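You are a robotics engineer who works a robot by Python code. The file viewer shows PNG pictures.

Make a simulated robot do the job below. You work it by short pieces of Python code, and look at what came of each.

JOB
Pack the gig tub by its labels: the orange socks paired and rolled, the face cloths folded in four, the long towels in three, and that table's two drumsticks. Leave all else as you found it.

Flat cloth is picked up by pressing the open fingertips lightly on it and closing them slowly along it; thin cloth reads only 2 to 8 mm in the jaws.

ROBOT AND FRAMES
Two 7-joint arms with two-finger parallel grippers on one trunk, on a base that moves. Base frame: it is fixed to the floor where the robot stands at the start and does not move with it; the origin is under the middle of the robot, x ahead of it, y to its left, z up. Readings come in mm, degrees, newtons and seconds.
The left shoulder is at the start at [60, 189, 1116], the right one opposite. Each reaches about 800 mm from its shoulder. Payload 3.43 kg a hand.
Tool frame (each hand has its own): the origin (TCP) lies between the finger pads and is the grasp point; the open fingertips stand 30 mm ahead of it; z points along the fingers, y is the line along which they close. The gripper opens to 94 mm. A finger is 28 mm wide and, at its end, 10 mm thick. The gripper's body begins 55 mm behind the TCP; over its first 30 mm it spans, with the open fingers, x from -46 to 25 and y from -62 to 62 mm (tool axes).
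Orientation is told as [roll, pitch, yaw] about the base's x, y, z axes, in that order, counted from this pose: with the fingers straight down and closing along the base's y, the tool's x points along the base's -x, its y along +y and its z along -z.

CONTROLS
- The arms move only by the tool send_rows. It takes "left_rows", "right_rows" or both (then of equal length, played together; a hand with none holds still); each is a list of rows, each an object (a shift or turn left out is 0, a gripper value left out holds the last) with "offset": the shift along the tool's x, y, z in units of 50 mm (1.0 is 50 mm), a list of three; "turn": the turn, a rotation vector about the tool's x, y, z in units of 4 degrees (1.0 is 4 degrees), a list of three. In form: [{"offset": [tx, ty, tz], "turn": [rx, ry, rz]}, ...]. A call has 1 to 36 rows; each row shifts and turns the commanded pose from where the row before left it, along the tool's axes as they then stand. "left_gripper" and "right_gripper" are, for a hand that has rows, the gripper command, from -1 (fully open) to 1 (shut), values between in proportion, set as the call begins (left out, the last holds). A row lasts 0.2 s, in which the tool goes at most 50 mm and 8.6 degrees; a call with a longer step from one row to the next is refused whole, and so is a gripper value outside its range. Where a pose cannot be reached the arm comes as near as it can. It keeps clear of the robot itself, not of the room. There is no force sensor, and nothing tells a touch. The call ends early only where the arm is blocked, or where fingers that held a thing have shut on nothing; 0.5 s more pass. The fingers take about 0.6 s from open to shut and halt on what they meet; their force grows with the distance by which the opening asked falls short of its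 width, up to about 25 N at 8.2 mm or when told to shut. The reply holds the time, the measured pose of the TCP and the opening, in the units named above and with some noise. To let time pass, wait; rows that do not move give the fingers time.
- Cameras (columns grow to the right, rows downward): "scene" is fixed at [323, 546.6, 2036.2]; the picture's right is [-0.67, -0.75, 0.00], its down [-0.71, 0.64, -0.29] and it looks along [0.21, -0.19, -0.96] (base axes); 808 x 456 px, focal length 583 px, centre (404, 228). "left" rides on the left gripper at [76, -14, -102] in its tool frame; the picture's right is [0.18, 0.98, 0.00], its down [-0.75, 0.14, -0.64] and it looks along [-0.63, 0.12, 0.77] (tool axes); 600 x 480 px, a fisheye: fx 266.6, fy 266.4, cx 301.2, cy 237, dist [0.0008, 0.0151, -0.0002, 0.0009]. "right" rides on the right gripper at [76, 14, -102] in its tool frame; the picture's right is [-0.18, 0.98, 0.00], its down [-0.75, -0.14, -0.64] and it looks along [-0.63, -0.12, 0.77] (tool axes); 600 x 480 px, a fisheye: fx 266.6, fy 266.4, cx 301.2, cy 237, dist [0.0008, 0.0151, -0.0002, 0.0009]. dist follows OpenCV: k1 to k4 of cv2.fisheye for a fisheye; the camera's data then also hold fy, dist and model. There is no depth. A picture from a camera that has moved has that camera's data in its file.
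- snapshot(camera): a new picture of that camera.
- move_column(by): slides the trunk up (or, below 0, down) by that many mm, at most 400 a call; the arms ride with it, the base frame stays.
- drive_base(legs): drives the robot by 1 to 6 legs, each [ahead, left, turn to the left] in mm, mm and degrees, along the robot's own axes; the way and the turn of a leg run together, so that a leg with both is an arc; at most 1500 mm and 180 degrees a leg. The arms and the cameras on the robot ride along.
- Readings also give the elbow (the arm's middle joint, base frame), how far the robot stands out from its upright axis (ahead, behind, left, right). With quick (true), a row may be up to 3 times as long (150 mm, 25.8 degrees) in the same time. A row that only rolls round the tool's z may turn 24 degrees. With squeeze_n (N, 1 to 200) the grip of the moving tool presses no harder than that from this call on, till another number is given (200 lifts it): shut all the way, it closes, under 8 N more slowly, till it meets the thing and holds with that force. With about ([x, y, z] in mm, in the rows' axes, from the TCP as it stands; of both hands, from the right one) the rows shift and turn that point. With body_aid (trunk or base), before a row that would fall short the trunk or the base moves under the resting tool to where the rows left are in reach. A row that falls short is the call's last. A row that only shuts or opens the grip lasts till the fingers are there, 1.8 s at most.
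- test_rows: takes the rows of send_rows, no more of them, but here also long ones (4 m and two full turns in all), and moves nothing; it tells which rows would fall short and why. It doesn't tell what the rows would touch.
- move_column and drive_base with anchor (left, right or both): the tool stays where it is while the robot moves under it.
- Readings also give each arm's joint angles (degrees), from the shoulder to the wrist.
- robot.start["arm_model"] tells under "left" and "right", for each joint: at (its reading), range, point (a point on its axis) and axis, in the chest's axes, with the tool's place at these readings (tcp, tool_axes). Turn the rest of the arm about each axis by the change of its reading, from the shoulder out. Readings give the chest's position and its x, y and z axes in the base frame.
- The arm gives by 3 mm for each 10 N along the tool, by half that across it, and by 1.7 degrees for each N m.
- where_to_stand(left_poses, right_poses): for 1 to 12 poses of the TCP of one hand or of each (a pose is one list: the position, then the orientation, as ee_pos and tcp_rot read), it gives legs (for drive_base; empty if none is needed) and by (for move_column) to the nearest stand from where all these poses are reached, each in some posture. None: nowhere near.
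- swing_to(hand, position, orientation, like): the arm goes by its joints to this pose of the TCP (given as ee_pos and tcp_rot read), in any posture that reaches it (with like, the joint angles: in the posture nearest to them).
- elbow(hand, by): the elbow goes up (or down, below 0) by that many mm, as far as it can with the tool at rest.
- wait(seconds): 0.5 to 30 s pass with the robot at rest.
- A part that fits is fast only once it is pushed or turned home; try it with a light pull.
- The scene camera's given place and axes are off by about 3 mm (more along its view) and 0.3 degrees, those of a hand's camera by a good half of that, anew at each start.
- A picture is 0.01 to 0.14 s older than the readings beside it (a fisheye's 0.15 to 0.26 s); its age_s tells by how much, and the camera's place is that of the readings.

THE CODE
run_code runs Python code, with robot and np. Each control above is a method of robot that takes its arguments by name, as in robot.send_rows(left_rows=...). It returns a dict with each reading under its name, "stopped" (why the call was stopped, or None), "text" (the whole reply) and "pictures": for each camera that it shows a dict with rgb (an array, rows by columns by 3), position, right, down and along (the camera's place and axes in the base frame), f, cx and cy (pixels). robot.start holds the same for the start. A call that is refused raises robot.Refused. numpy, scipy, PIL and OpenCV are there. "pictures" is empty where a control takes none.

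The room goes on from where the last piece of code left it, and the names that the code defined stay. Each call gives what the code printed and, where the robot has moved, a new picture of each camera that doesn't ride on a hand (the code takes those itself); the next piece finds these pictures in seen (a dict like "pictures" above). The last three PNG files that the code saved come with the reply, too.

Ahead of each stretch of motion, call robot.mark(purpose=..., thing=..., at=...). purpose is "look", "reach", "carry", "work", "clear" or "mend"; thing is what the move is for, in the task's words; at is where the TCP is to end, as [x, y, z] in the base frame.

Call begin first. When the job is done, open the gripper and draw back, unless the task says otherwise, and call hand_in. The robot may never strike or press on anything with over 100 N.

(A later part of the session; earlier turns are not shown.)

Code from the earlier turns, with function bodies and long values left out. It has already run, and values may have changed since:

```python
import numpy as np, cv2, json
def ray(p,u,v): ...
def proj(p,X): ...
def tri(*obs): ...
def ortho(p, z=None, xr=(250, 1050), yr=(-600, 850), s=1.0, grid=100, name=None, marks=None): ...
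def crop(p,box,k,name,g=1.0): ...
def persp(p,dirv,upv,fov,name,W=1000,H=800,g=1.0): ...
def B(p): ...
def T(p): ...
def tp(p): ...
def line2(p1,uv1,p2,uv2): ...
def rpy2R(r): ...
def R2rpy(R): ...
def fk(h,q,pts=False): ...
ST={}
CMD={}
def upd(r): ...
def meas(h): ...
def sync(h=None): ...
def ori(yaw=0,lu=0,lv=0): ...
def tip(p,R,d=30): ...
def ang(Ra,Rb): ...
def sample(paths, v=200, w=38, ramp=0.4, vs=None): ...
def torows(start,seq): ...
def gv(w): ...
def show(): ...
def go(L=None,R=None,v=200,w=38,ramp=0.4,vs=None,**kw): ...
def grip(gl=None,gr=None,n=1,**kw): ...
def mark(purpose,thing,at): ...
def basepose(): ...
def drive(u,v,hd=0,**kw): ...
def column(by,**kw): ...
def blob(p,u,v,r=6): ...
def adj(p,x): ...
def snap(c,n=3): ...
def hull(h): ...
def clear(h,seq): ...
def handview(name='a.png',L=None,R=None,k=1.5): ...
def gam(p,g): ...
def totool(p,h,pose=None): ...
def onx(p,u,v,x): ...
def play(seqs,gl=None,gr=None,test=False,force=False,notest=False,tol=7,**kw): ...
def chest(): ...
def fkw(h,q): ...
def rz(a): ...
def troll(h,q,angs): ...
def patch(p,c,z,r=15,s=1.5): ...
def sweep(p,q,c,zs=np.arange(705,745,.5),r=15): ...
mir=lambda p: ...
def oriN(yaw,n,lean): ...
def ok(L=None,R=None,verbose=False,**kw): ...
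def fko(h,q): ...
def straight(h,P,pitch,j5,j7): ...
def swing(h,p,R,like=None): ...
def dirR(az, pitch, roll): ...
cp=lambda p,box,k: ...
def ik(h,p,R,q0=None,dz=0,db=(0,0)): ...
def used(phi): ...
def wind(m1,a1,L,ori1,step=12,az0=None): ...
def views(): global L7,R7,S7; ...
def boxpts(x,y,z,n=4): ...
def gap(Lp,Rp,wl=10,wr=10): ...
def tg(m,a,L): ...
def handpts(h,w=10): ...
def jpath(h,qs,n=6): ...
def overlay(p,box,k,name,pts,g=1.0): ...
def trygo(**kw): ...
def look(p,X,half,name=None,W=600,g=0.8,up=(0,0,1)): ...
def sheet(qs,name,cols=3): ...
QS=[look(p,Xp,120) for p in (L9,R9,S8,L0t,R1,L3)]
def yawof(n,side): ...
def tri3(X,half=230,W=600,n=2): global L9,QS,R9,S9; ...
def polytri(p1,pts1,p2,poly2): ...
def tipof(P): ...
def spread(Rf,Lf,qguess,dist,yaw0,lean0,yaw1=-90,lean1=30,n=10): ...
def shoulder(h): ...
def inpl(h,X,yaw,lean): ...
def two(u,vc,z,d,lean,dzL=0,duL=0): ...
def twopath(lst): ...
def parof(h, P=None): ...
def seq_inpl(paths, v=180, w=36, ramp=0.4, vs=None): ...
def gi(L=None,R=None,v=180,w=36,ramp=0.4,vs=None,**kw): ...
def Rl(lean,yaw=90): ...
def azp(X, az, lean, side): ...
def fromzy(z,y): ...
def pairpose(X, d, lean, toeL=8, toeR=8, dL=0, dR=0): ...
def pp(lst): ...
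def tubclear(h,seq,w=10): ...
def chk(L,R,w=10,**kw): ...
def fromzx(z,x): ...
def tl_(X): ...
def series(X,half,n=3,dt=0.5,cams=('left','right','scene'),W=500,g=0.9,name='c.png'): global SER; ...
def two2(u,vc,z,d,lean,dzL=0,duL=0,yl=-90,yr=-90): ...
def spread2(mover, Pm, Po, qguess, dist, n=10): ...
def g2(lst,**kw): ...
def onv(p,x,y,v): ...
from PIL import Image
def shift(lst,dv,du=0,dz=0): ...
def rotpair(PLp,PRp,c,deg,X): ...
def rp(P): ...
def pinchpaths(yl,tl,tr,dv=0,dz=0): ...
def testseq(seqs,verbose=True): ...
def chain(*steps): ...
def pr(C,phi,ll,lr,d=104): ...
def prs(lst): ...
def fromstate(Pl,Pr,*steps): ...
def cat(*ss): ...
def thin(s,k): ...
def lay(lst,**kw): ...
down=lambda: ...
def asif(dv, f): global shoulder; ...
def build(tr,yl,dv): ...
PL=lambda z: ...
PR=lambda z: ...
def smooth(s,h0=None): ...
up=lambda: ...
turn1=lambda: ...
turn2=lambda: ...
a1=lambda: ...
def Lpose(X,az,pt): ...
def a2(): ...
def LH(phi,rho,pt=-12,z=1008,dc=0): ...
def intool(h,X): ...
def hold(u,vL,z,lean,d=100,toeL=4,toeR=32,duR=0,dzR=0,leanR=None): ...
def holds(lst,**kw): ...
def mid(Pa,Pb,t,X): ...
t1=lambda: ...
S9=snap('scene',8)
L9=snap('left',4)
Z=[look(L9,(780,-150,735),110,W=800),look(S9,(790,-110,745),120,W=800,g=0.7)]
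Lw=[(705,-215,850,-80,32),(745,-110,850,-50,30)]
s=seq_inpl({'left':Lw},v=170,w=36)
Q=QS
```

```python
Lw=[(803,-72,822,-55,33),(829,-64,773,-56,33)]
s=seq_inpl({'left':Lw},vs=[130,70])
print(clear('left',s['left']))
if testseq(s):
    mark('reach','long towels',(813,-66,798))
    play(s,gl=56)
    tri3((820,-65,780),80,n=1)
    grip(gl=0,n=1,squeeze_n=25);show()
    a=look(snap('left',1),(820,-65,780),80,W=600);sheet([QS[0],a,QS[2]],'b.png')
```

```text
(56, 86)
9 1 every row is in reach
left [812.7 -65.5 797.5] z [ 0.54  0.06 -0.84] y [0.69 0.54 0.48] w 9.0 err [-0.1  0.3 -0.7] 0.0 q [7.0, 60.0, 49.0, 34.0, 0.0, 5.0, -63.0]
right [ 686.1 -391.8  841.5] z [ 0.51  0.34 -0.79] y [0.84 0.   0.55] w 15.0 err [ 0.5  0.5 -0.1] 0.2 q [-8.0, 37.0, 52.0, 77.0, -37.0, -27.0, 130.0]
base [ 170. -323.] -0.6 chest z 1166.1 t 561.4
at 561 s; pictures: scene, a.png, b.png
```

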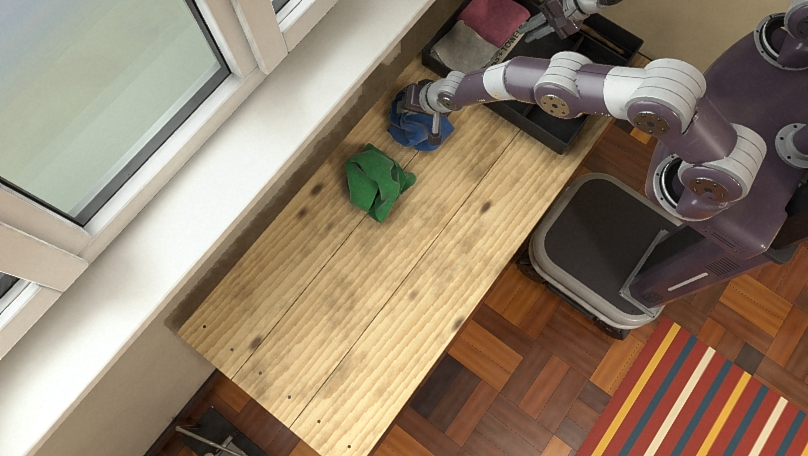

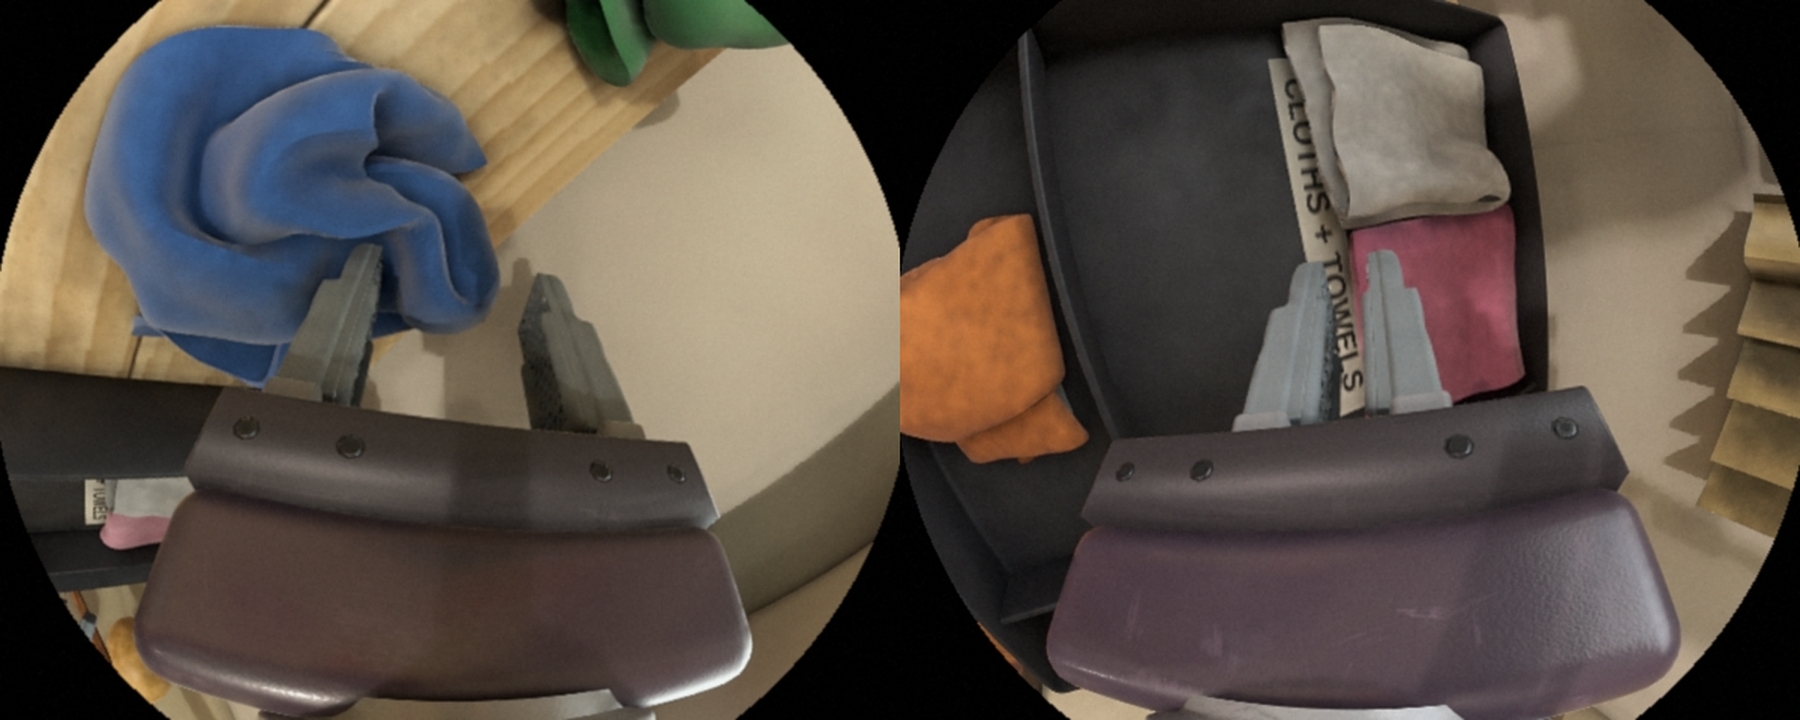

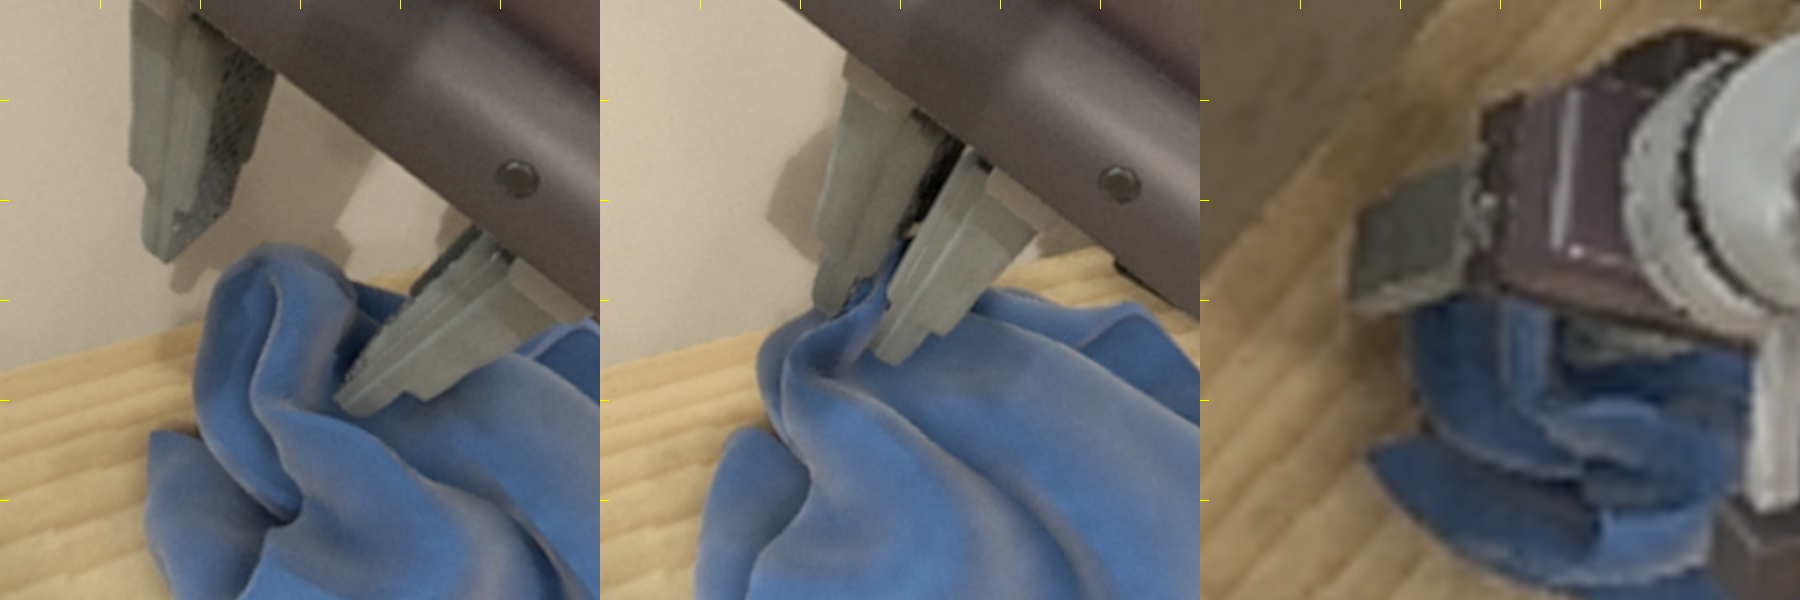

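```python
def Rpose(X,az,pt): return Lpose(X,az,pt)
sL=seq_inpl({'left':[(805,-72,830,-56,34),(735,-105,900,-56,36),(670,-130,950,-56,38)]},v=130)['left']
sR=sample({'right':[Rpose((640,-370,840),40,-40),Rpose((590,-345,850),58,-18)]},v=100,w=30)['right']
while len(sL)<len(sR): sL.append(sL[-1])
while len(sR)<len(sL): sR.append(sR[-1])
s={'left':sL,'right':sR}
print(tubclear('right',sR,40),min(gap(a,b,10,40) for a,b in zip(sL,sR)),ik('right',*sR[-1],q0=[-20,60,40,90,80,-80,0]))
q=ST['right_joint angles']
for P in sR[::4]:
    q,e=ik('right',*P,q0=q);print(q,e)
testseq(s)
```

```text
{'near': 24} 186 (array([  5.,  57.,  42.,  98., -60., -80., -15.]), 0.0)
[ -8.  37.  52.  77. -37. -26. 130.] 0.0
[ -9.  33.  59.  74. -33. -28. 105.] 0.0
[ -8.  28.  66.  72. -32. -31.  80.] 0.0
[ -8.  24.  73.  71. -32. -35.  57.] 0.0
[ -7.  20.  79.  70. -35. -39.  35.] 0.0
[ -6.  16.  84.  69. -39. -41.  15.] 0.0
[  2.  22.  89.  64. -55. -60.   5.] 0.0
28 1 every row is in reach
at 561 s; pictures: scene
```

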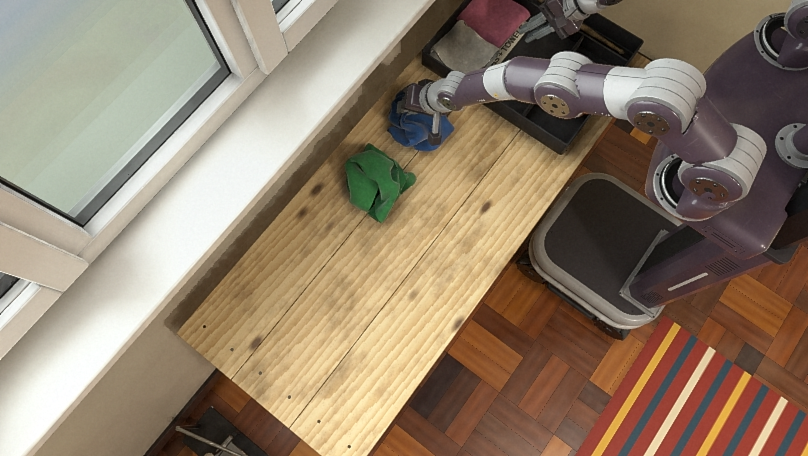

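```python
mark('carry','long towels',(650,-130,1220))
gi(L=[(805,-72,830,-56,34),(735,-105,900,-56,36),(665,-135,950,-56,38)],v=130)
column(230);show()
tri3((665,-135,1010),260,n=1)
```

```text
left [ 647.3 -134.9 1201.8] z [ 0.61  0.   -0.79] y [0.66 0.56 0.51] w 8.8 err [0. 0. 0.] 0.0 q [0.0, -9.0, 74.0, 88.0, 1.0, -12.0, -57.0]
right [ 686.3 -392.2 1070.6] z [ 0.51  0.34 -0.79] y [0.84 0.   0.55] w 15.0 err [0. 0. 0.] 0.0 q [-8.0, 37.0, 54.0, 76.0, -37.0, -26.0, 131.0]
base [ 170. -323.] -0.6 chest z 1399.1 t 568.0
at 569 s; pictures: scene, b.png, a.png
```

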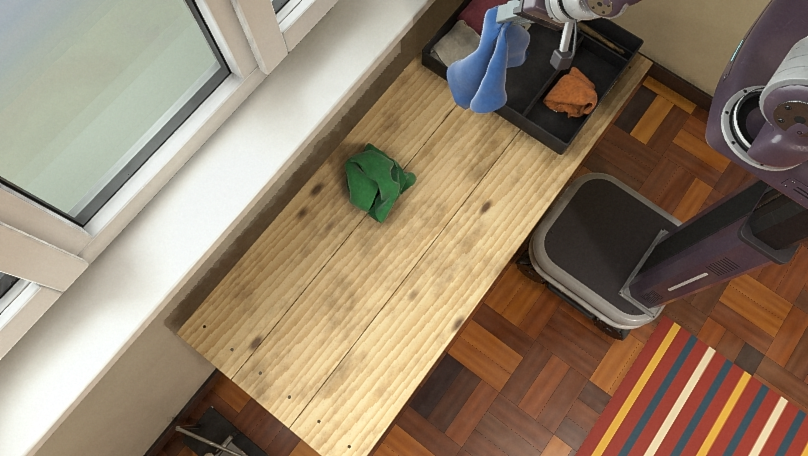

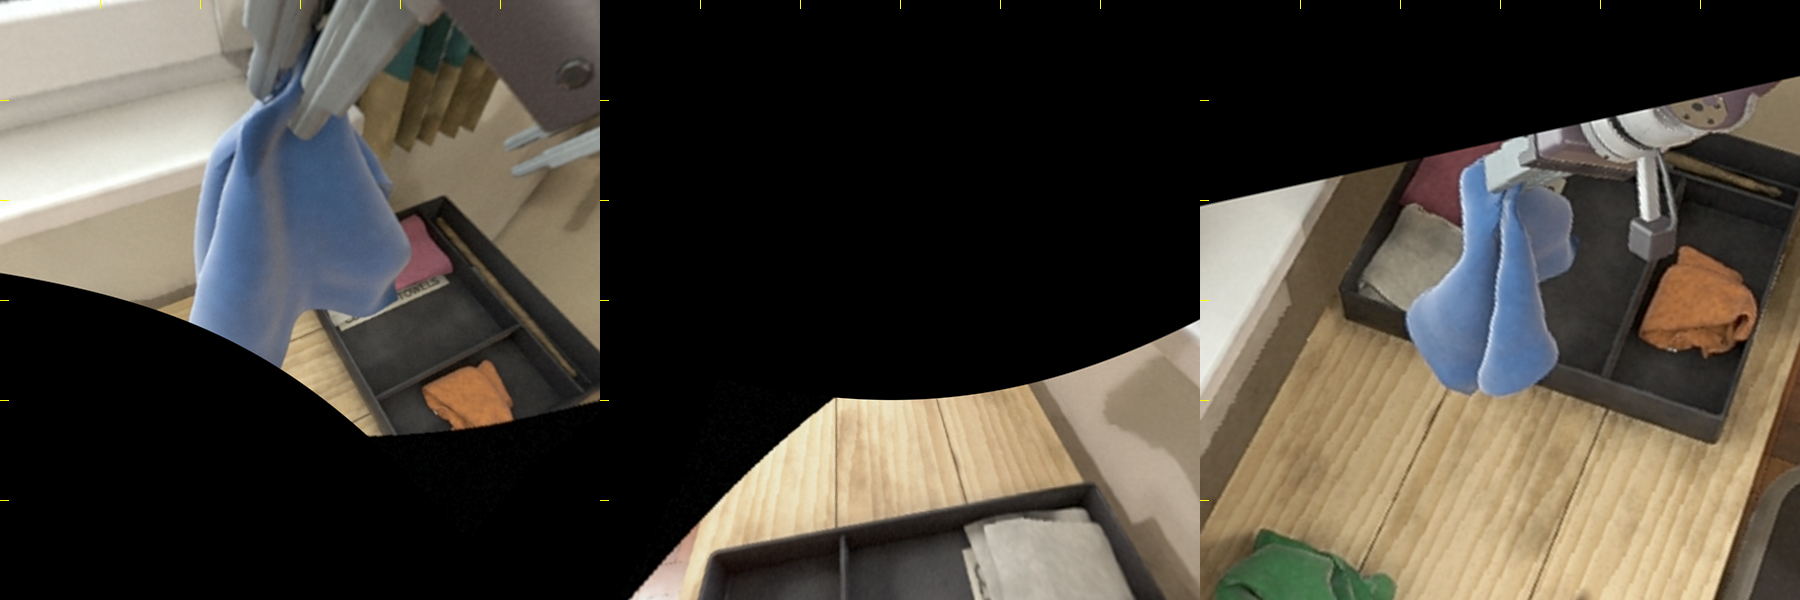

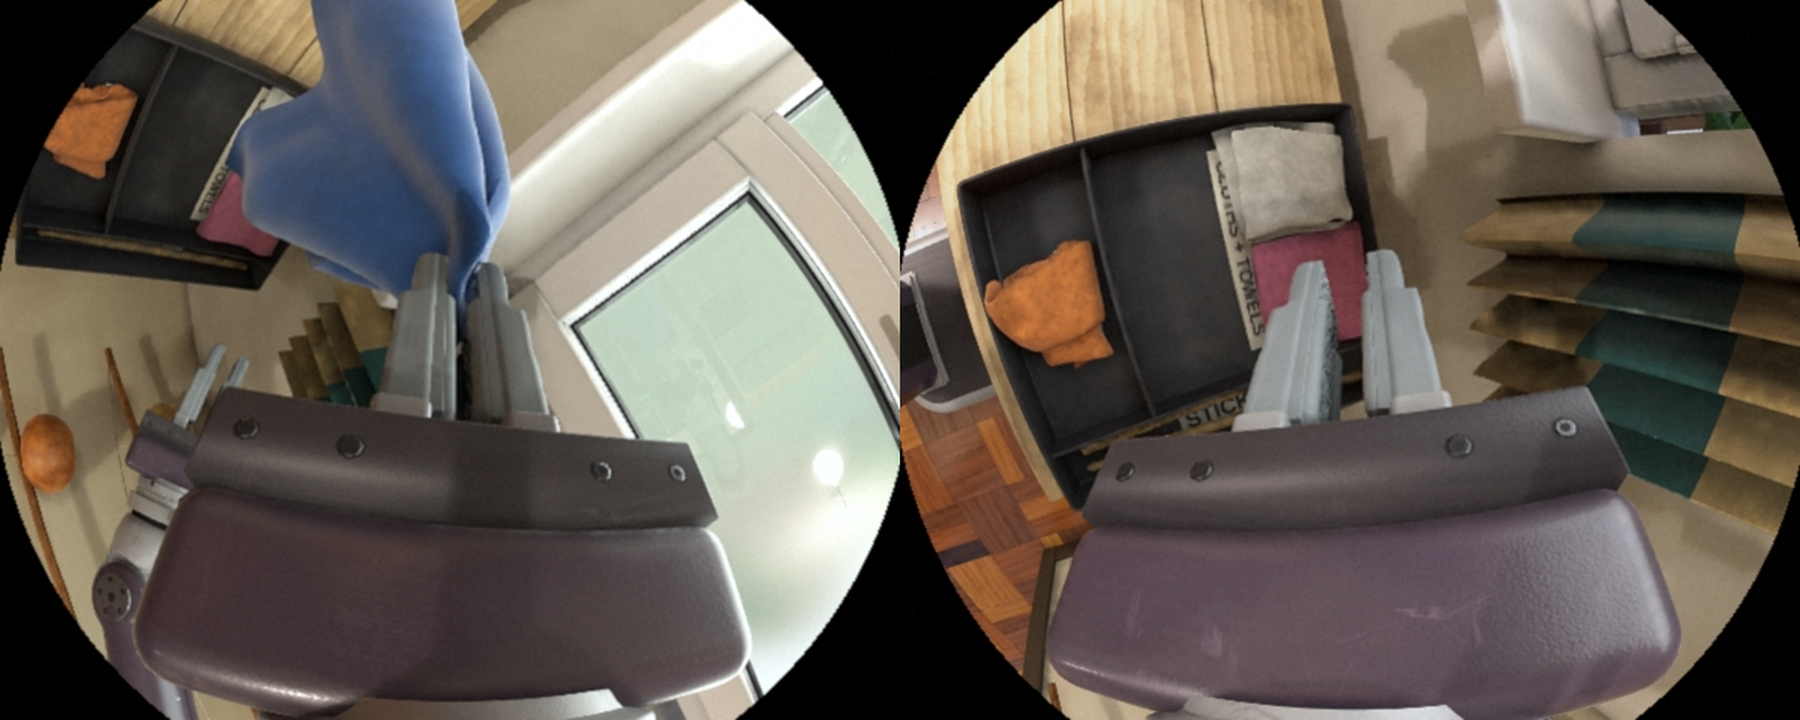

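```python
sR=sample({'right':[Rpose((640,-375,1030),42,-38),Rpose((585,-335,965),62,-14)]},v=120,w=42)
print(tubclear('right',sR['right'],40),ik('right',*sR['right'][-1],q0=[5,57,42,98,-60,-80,-15]))
if testseq(sR):
    mark('reach','long towels',(571,-361,972))
    play(sR,gr=40);show();tri3((665,-135,1030),230,n=1)
```

```text
{} (array([  6.,  87.,  35.,  72., -66., -81., -12.]), 0.0)
21 1 every row is in reach
left [ 647. -135. 1203.] z [ 0.62  0.   -0.79] y [0.65 0.56 0.51] w 8.8 err [-0.3 -0.1  1.2] 0.1 q [0.0, -8.0, 72.0, 90.0, 1.0, -12.0, -57.0]
right [ 571.6 -360.8  972.5] z [ 0.45  0.86 -0.24] y [-0.88  0.47  0.  ] w 39.9 err [ 0.3 -0.1  0.2] 0.2 q [6.0, 73.0, 72.0, 34.0, -68.0, -76.0, -0.0]
base [ 170. -323.] -0.6 chest z 1397.9 t 573.2
at 573 s; pictures: scene, b.png, a.png
```

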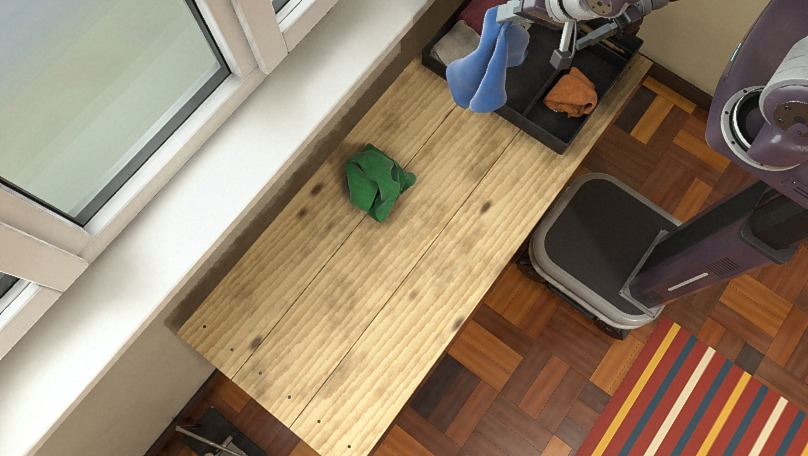

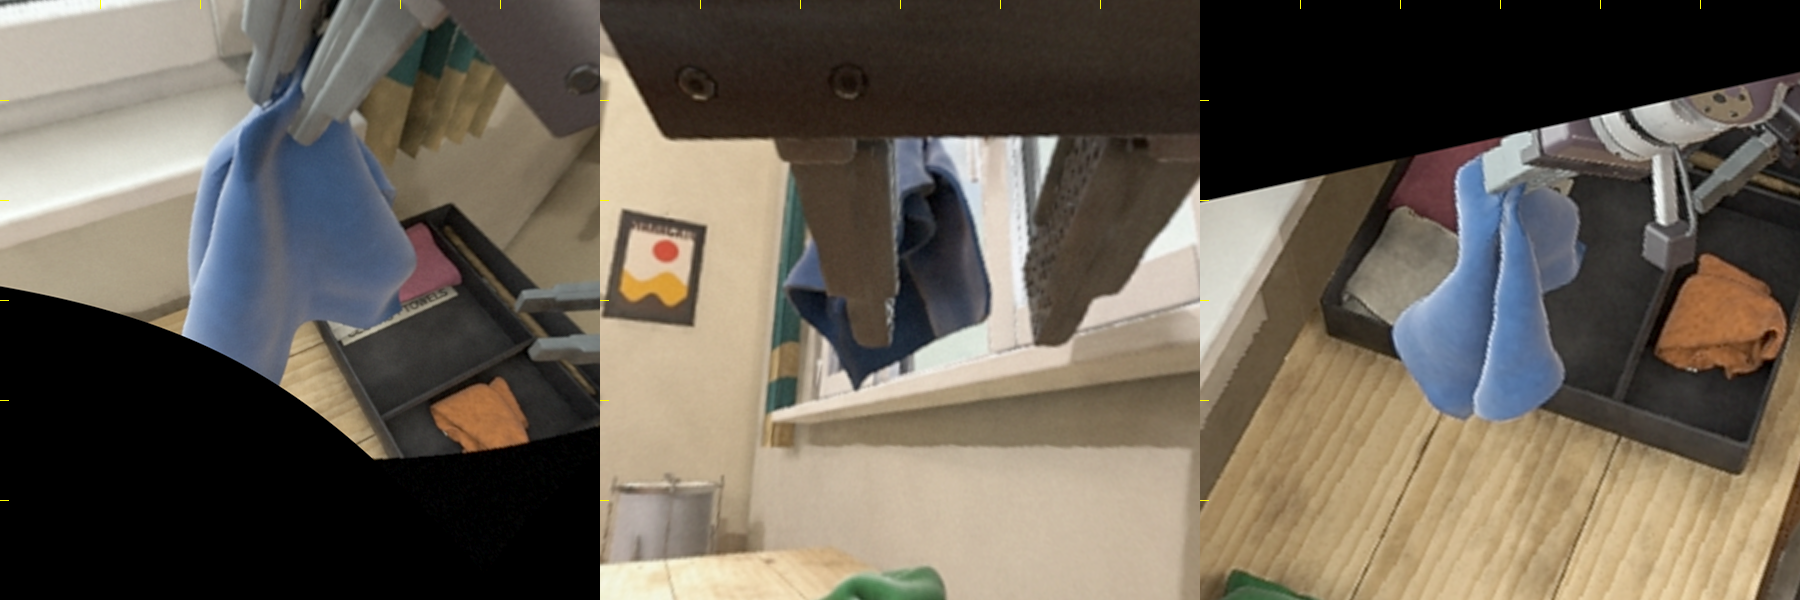

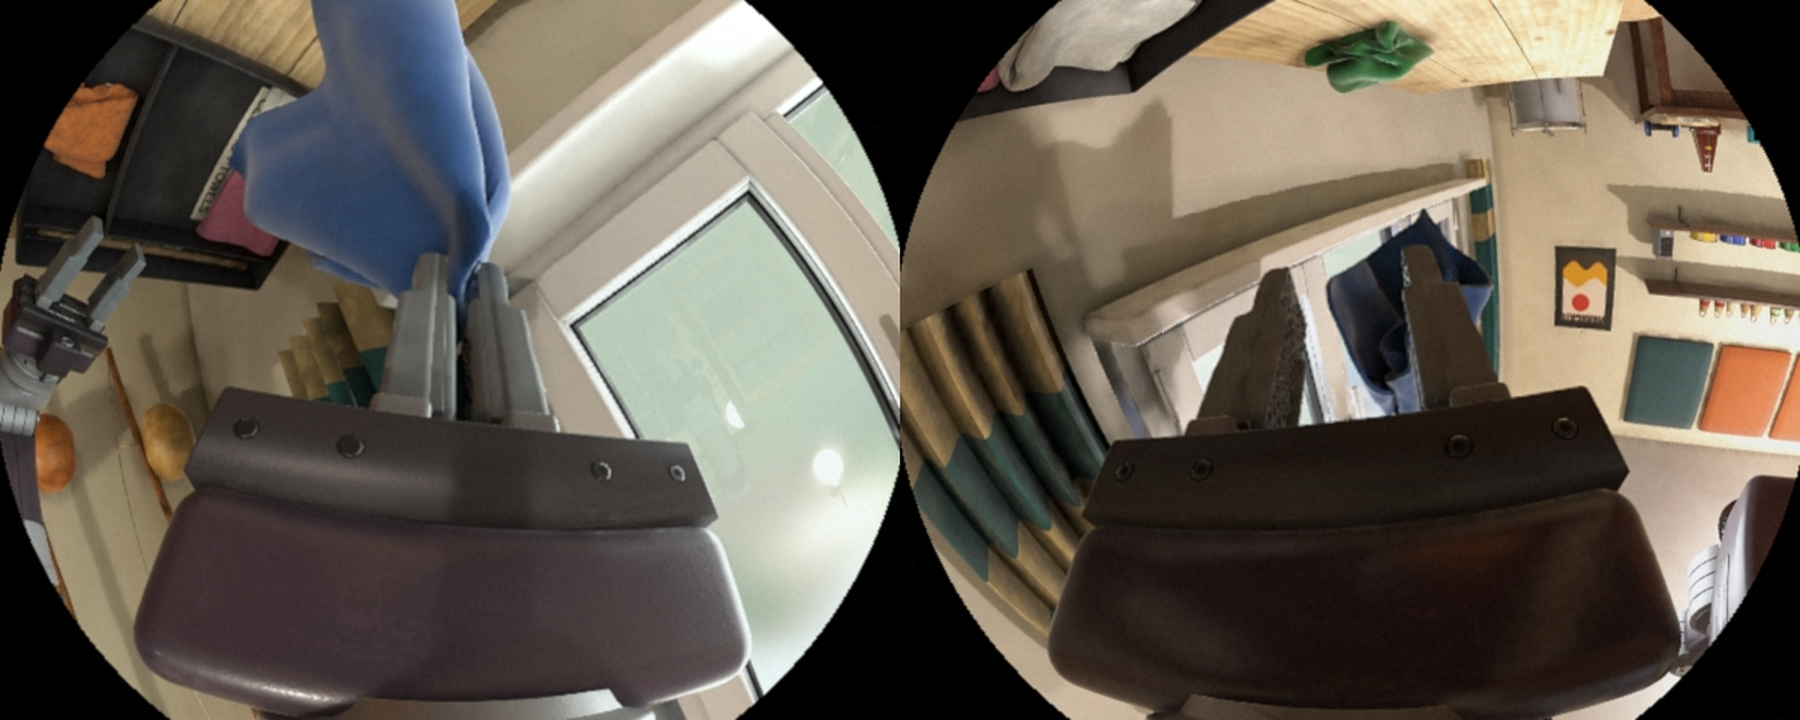

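```python
L9=snap('left',3);R9=snap('right',3);S9=snap('scene',4)
Z=[look(L9,(665,-120,1040),150,W=600,g=0.8),look(R9,(660,-125,1040),110,W=600,g=0.5),look(S9,(660,-120,1050),130,W=600,g=0.8)];sheet(Z,'c.png')
o,d=ray(QS[1],258,388)
for t in range(300,460,20):
    X=o+d*t;print(X.round(),proj(Z[2],X).round(),proj(Z[0],X).round())
```

```text
[ 613. -183.  956.] [442. 337.] [423. 413.]
[ 621. -164.  958.] [414. 361.] [391. 409.]
[ 628. -146.  960.] [385. 384.] [359. 406.]
[ 635. -127.  962.] [356. 409.] [327. 403.]
[ 643. -109.  965.] [326. 433.] [294. 400.]
[650. -90. 967.] [296. 458.] [261. 397.]
[657. -72. 969.] [265. 483.] [228. 394.]
[665. -53. 971.] [234. 509.] [194. 390.]
at 573 s; pictures: c.png
```

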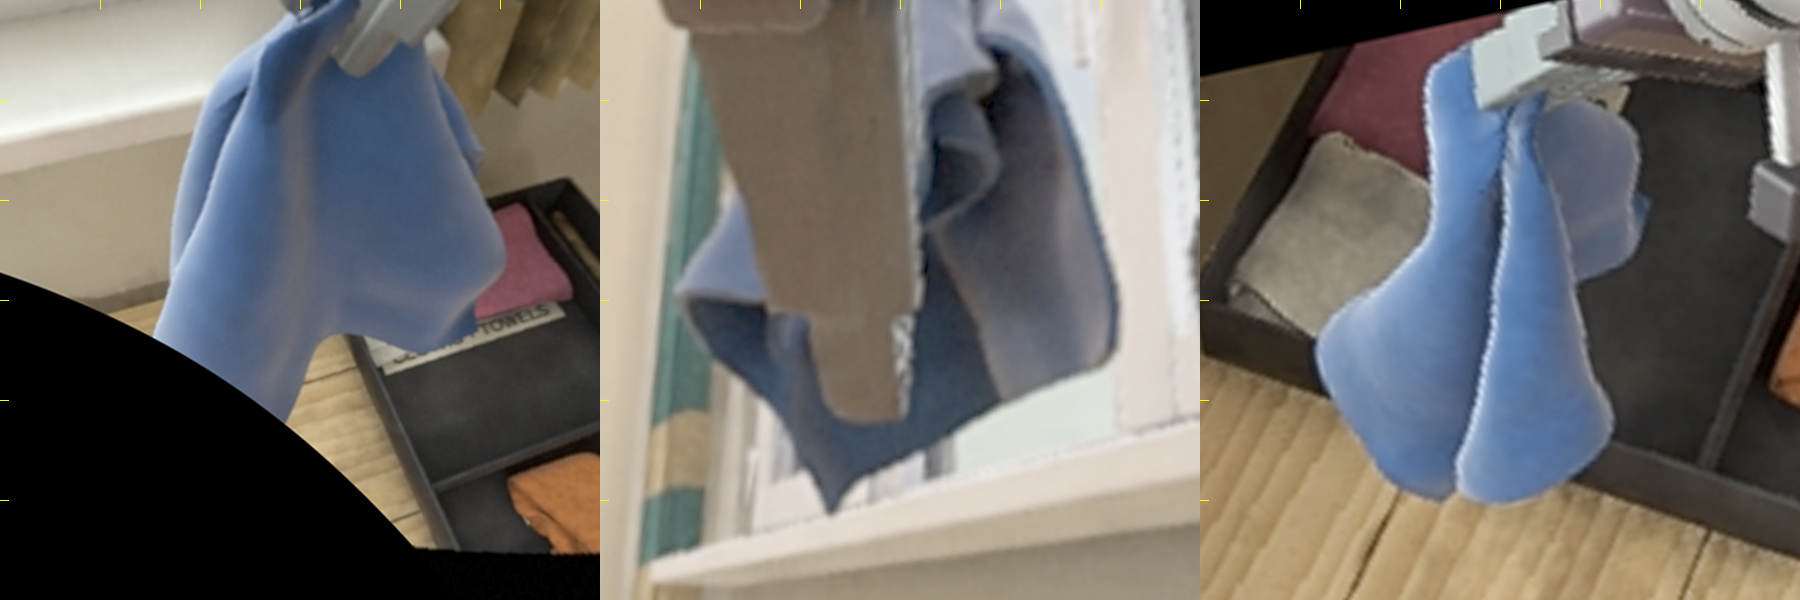

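```python
for a,b in (((475,333),(449,205)),((505,255),(436,135)),((430,347),(415,270))):
    r=tri((Z[0],*a),(Z[2],*b));print(r,proj(Z[1],r[0]).round())
print(tri((Z[1],78,293),(Z[2],412,425)),tri((Z[1],517,350),(Z[2],117,345)))
Image.fromarray(gam(R9['rgb'],0.5)[120:290,270:420][::-1,::-1]).resize((1050,1190),Image.LANCZOS).save('c.png')
```

```text
(array([ 615.8, -186.4, 1055.8]), [1.0, 1.0]) [255. 177.]
(array([ 625.8, -190.3, 1098.4]), [0.5, 0.5]) [290.  54.]
(array([ 629.4, -180.5, 1011. ]), [2.7, 2.7]) [287. 328.]
(array([ 590.9,  -80. , 1047.1]), [2.5, 2.5]) (array([ 748.9, -104. , 1022.9]), [22.0, 22.0])
Traceback (most recent call last):
  File "code244", line 4, in <module>
    Image.fromarray(gam(R9['rgb'],0.5)[120:290,270:420][::-1,::-1]).resize((1050,1190),Image.LANCZOS).save('c.png')
                    ~~~^^^^^^^^^^^^^^^
  File "code16", line 3, in gam
    q=dict(p);q['rgb']=(255*(p['rgb']/255.)**g).astype(np.uint8);return q
ValueError: dictionary update sequence element #0 has length 600; 2 is required
at 573 s; pictures: none, as the robot has not moved
```

```python
sR=sample({'right':[Rpose((582,-268,1040),66,-2)]},v=110,w=30)
if testseq(sR):
    mark('reach','long towels',(570,-295,1041))
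    play(sR,gr=50);show()
    L9=snap('left',2);R9=snap('right',3);S9=snap('scene',3)
    Z=[look(L9,(630,-170,1060),90,W=600,g=0.8),look(R9,(640,-150,1050),130,W=600,g=0.55),look(S9,(630,-170,1060),90,W=600,g=0.8)];sheet(Z,'c.png');handview('a.png',L9,R9)
```

```text
7 1 every row is in reach
left [ 647.  -134.8 1203. ] z [ 0.62  0.   -0.79] y [0.65 0.56 0.51] w 8.8 err [-0.3  0.1  1.2] 0.1 q [0.0, -8.0, 72.0, 90.0, 1.0, -12.0, -57.0]
right [ 569.7 -295.7 1041.9] z [ 0.41  0.91 -0.04] y [-0.91  0.41  0.  ] w 49.9 err [-0.1 -0.3  0.9] 0.1 q [-7.0, 65.0, 76.0, 38.0, -60.0, -87.0, 1.0]
base [ 170. -323.] -0.6 chest z 1397.9 t 575.9
at 576 s; pictures: scene, c.png, a.png
```

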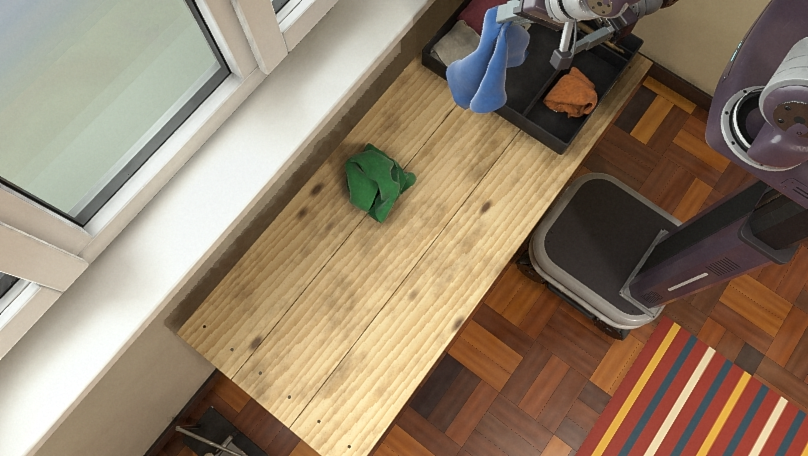

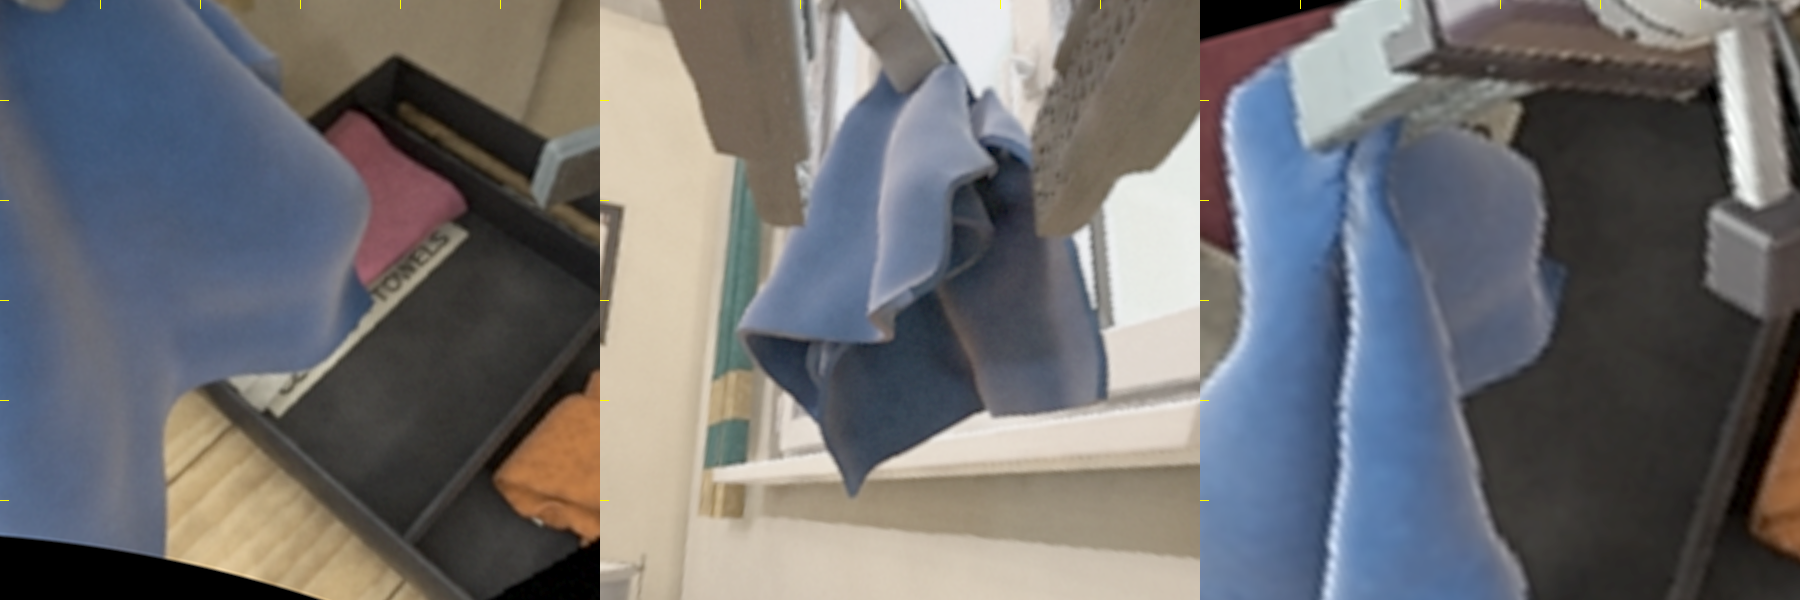

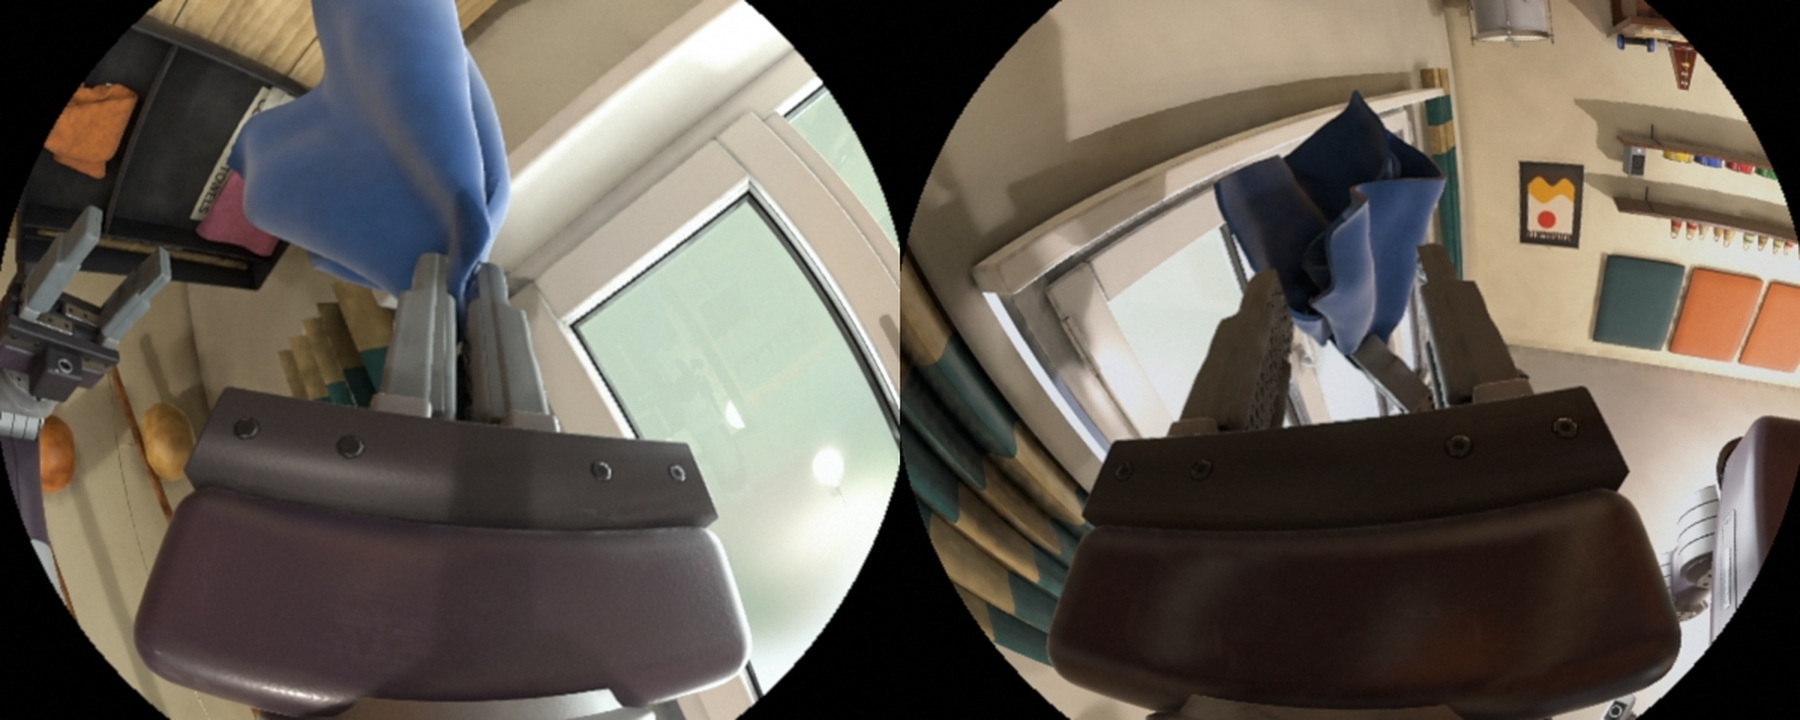

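```python
print('lowest',tri((QS[1],258,388),(Z[1],253,496)))
print('left lobe',tri((QS[1],186,290),(Z[1],138,328)))
print('right lobe',tri((QS[1],390,318),(Z[1],505,398)))
R9=snap('right',10)
Y=[look(R9,(632,-170,1062),60,W=900,g=0.5),look(R9,(650,-100,1010),90,W=900,g=0.4)];sheet(Y,'c.png',2)
print(proj(Y[0],[615.8,-186.4,1055.8]))
```

```text
lowest (array([657.4, -68.4, 968.9]), [1.3, 1.3])
left lobe (array([ 604.8,  -13. , 1064. ]), [0.6, 0.6])
right lobe (array([ 692.1, -211.4, 1002.4]), [1.2, 1.2])
[397.69701037 433.98455758]
at 576 s; pictures: c.png
```

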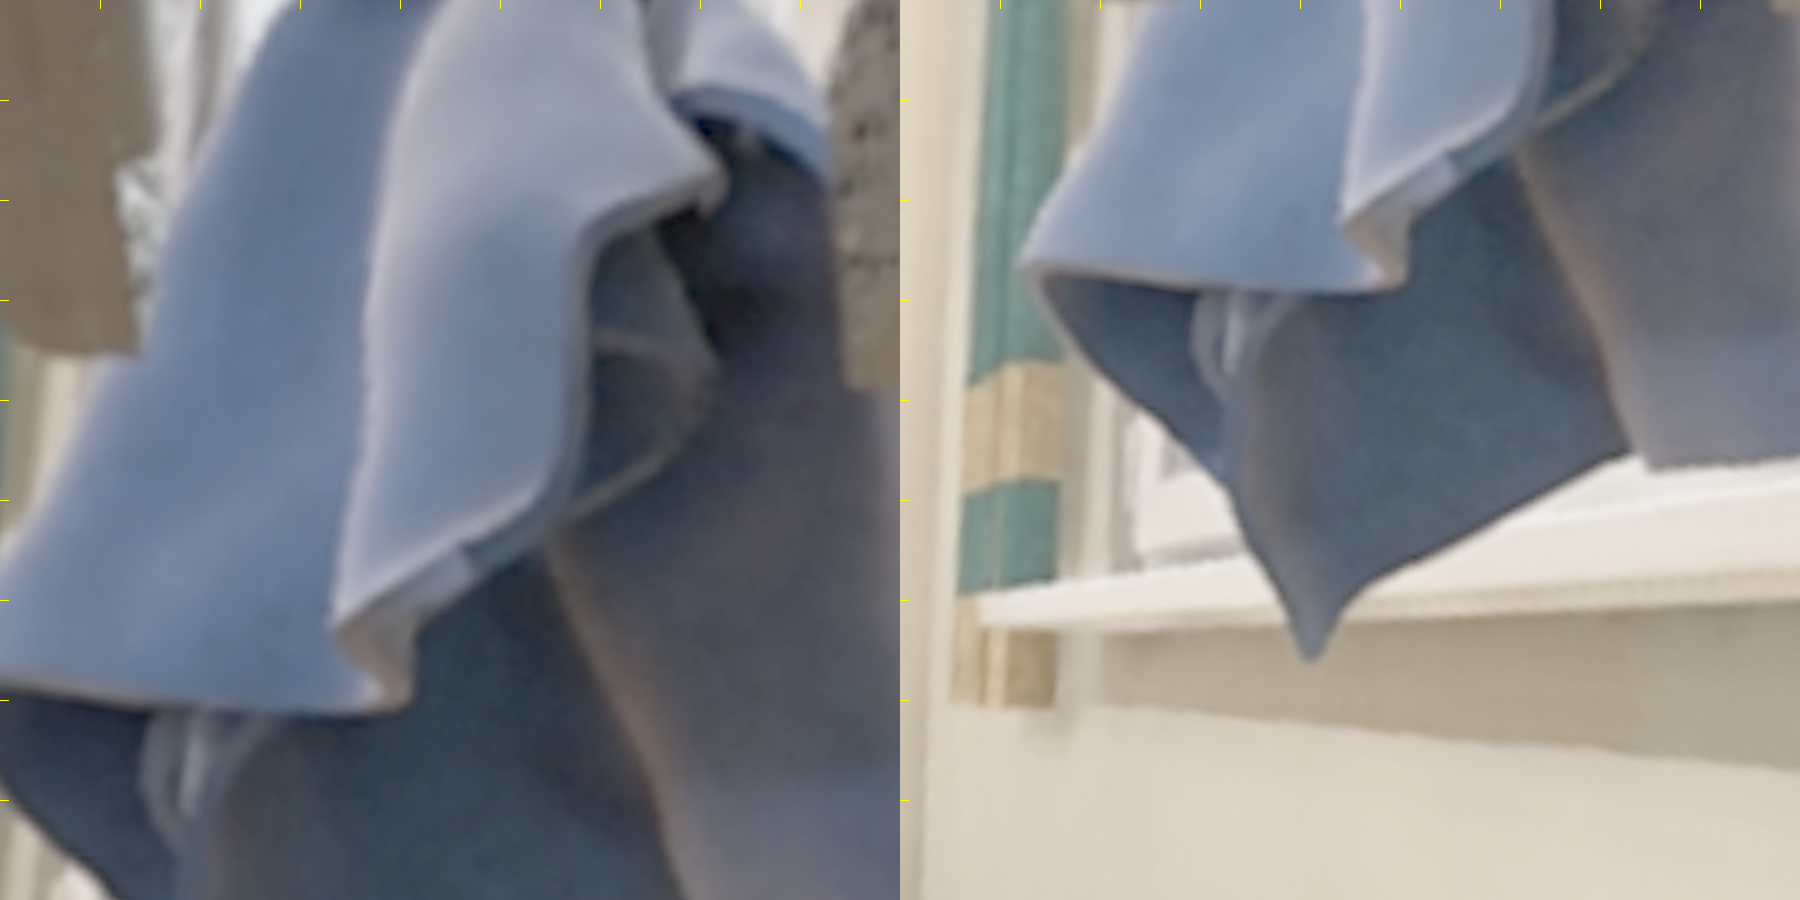

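```python
print('corner',tri((Y[0],468,562),(Z[0],368,296)),tri((Y[0],468,562),(Z[2],364,265)))
print('upper edge');E1=polytri(Y[0],[(540,520),(575,450),(580,330),(595,235),(660,200),(720,170)],Z[0],[(368,296),(356,270),(366,220),(360,185),(330,150),(280,100)])
print('lower edge');E2=polytri(Y[0],[(420,585),(340,630),(395,700)],Z[0],[(368,296),(360,325),(335,355),(290,372),(230,380),(185,390),(165,420)])
Y2=[look(L9,(622,-182,1040),45,W=700,g=0.7),look(R9,(622,-182,1040),45,W=700,g=0.5),look(S9,(622,-182,1040),45,W=700,g=0.7)];sheet(Y2,'c.png')
```

```text
corner (array([ 622.6, -195. , 1039.3]), [2.0, 2.0]) (array([ 618.8, -202.2, 1036.8]), [2.1, 2.1])
upper edge
(540, 520) (array([ 629. , -197.7, 1043.6]), [0.0, 0.0]) [360. 279.]
(575, 450) (array([ 632.4, -200.3, 1052.1]), [0.0, 0.0]) [359. 253.]
(580, 330) (array([ 632.5, -201.9, 1067.1]), [0.1, 0.1]) [366. 221.]
(595, 235) (array([ 635.5, -201.4, 1080.9]), [0.0, 0.0]) [360. 187.]
(660, 200) (array([ 646.6, -199.8, 1089.3]), [0.0, 0.0]) [330. 150.]
(720, 170) (array([ 659. , -196.6, 1098.4]), [0.0, 0.0]) [292. 112.]
lower edge
(420, 585) (array([ 619.2, -185.9, 1037.3]), [0.0, 0.0]) [357. 328.]
(340, 630) (array([ 636.9, -126.6, 1048.3]), [0.0, 0.0]) [180. 397.]
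(395, 700) (array([ 624.8, -168.7, 1027.5]), [0.0, 0.0]) [308. 365.]
at 576 s; pictures: none, as the robot has not moved
```

```python
for az,pt in ((84,18),(84,14),(80,12),(76,10)):
    d=Rpose((0,0,0),az,pt)[1][:,2];G=np.array([627,-175,1052.])
    Rw=[Rpose(G-d*45,az,pt),Rpose(G,az,pt)]
    if ok(None,Rw): break
print(az,pt,ik('right',*Rw[-1]),gap(CMD['left'],Rw[-1],10,30))
mark('reach','long towels',Rw[0][0])
go(None,[Rw[0]],v=90,w=25,gr=30);show()
def tri3z(X,half,gs=(0.8,0.55,0.8),n=1,W=600):
    global L9,R9,S9,QS
    L9=snap('left',n);R9=snap('right',n);S9=snap('scene',n)
    QS=[look(p,X,half,W=W,g=g) for p,g in zip((L9,R9,S9),gs)];sheet(QS,'b.png')
tri3z((626,-190,1048),55,n=2)
```

```text
84 18 (array([-17., 110.,  26.,  17., -62., -96.,  25.]), 0.0) 109
left [ 646.9 -134.6 1203. ] z [ 0.62  0.   -0.79] y [0.65 0.56 0.51] w 8.8 err [-0.4  0.3  1.2] 0.1 q [0.0, -8.0, 72.0, 90.0, 1.0, -12.0, -57.0]
right [ 618.9 -246.3 1029.9] z [0.09 0.95 0.31] y [-1.   0.1 -0. ] w 29.9 err [-0.6 -0.4  1.1] 0.3 q [-11.0, 112.0, 28.0, 12.0, -67.0, -99.0, 26.0]
base [ 170. -323.] -0.6 chest z 1397.9 t 577.8
at 578 s; pictures: scene, b.png
```

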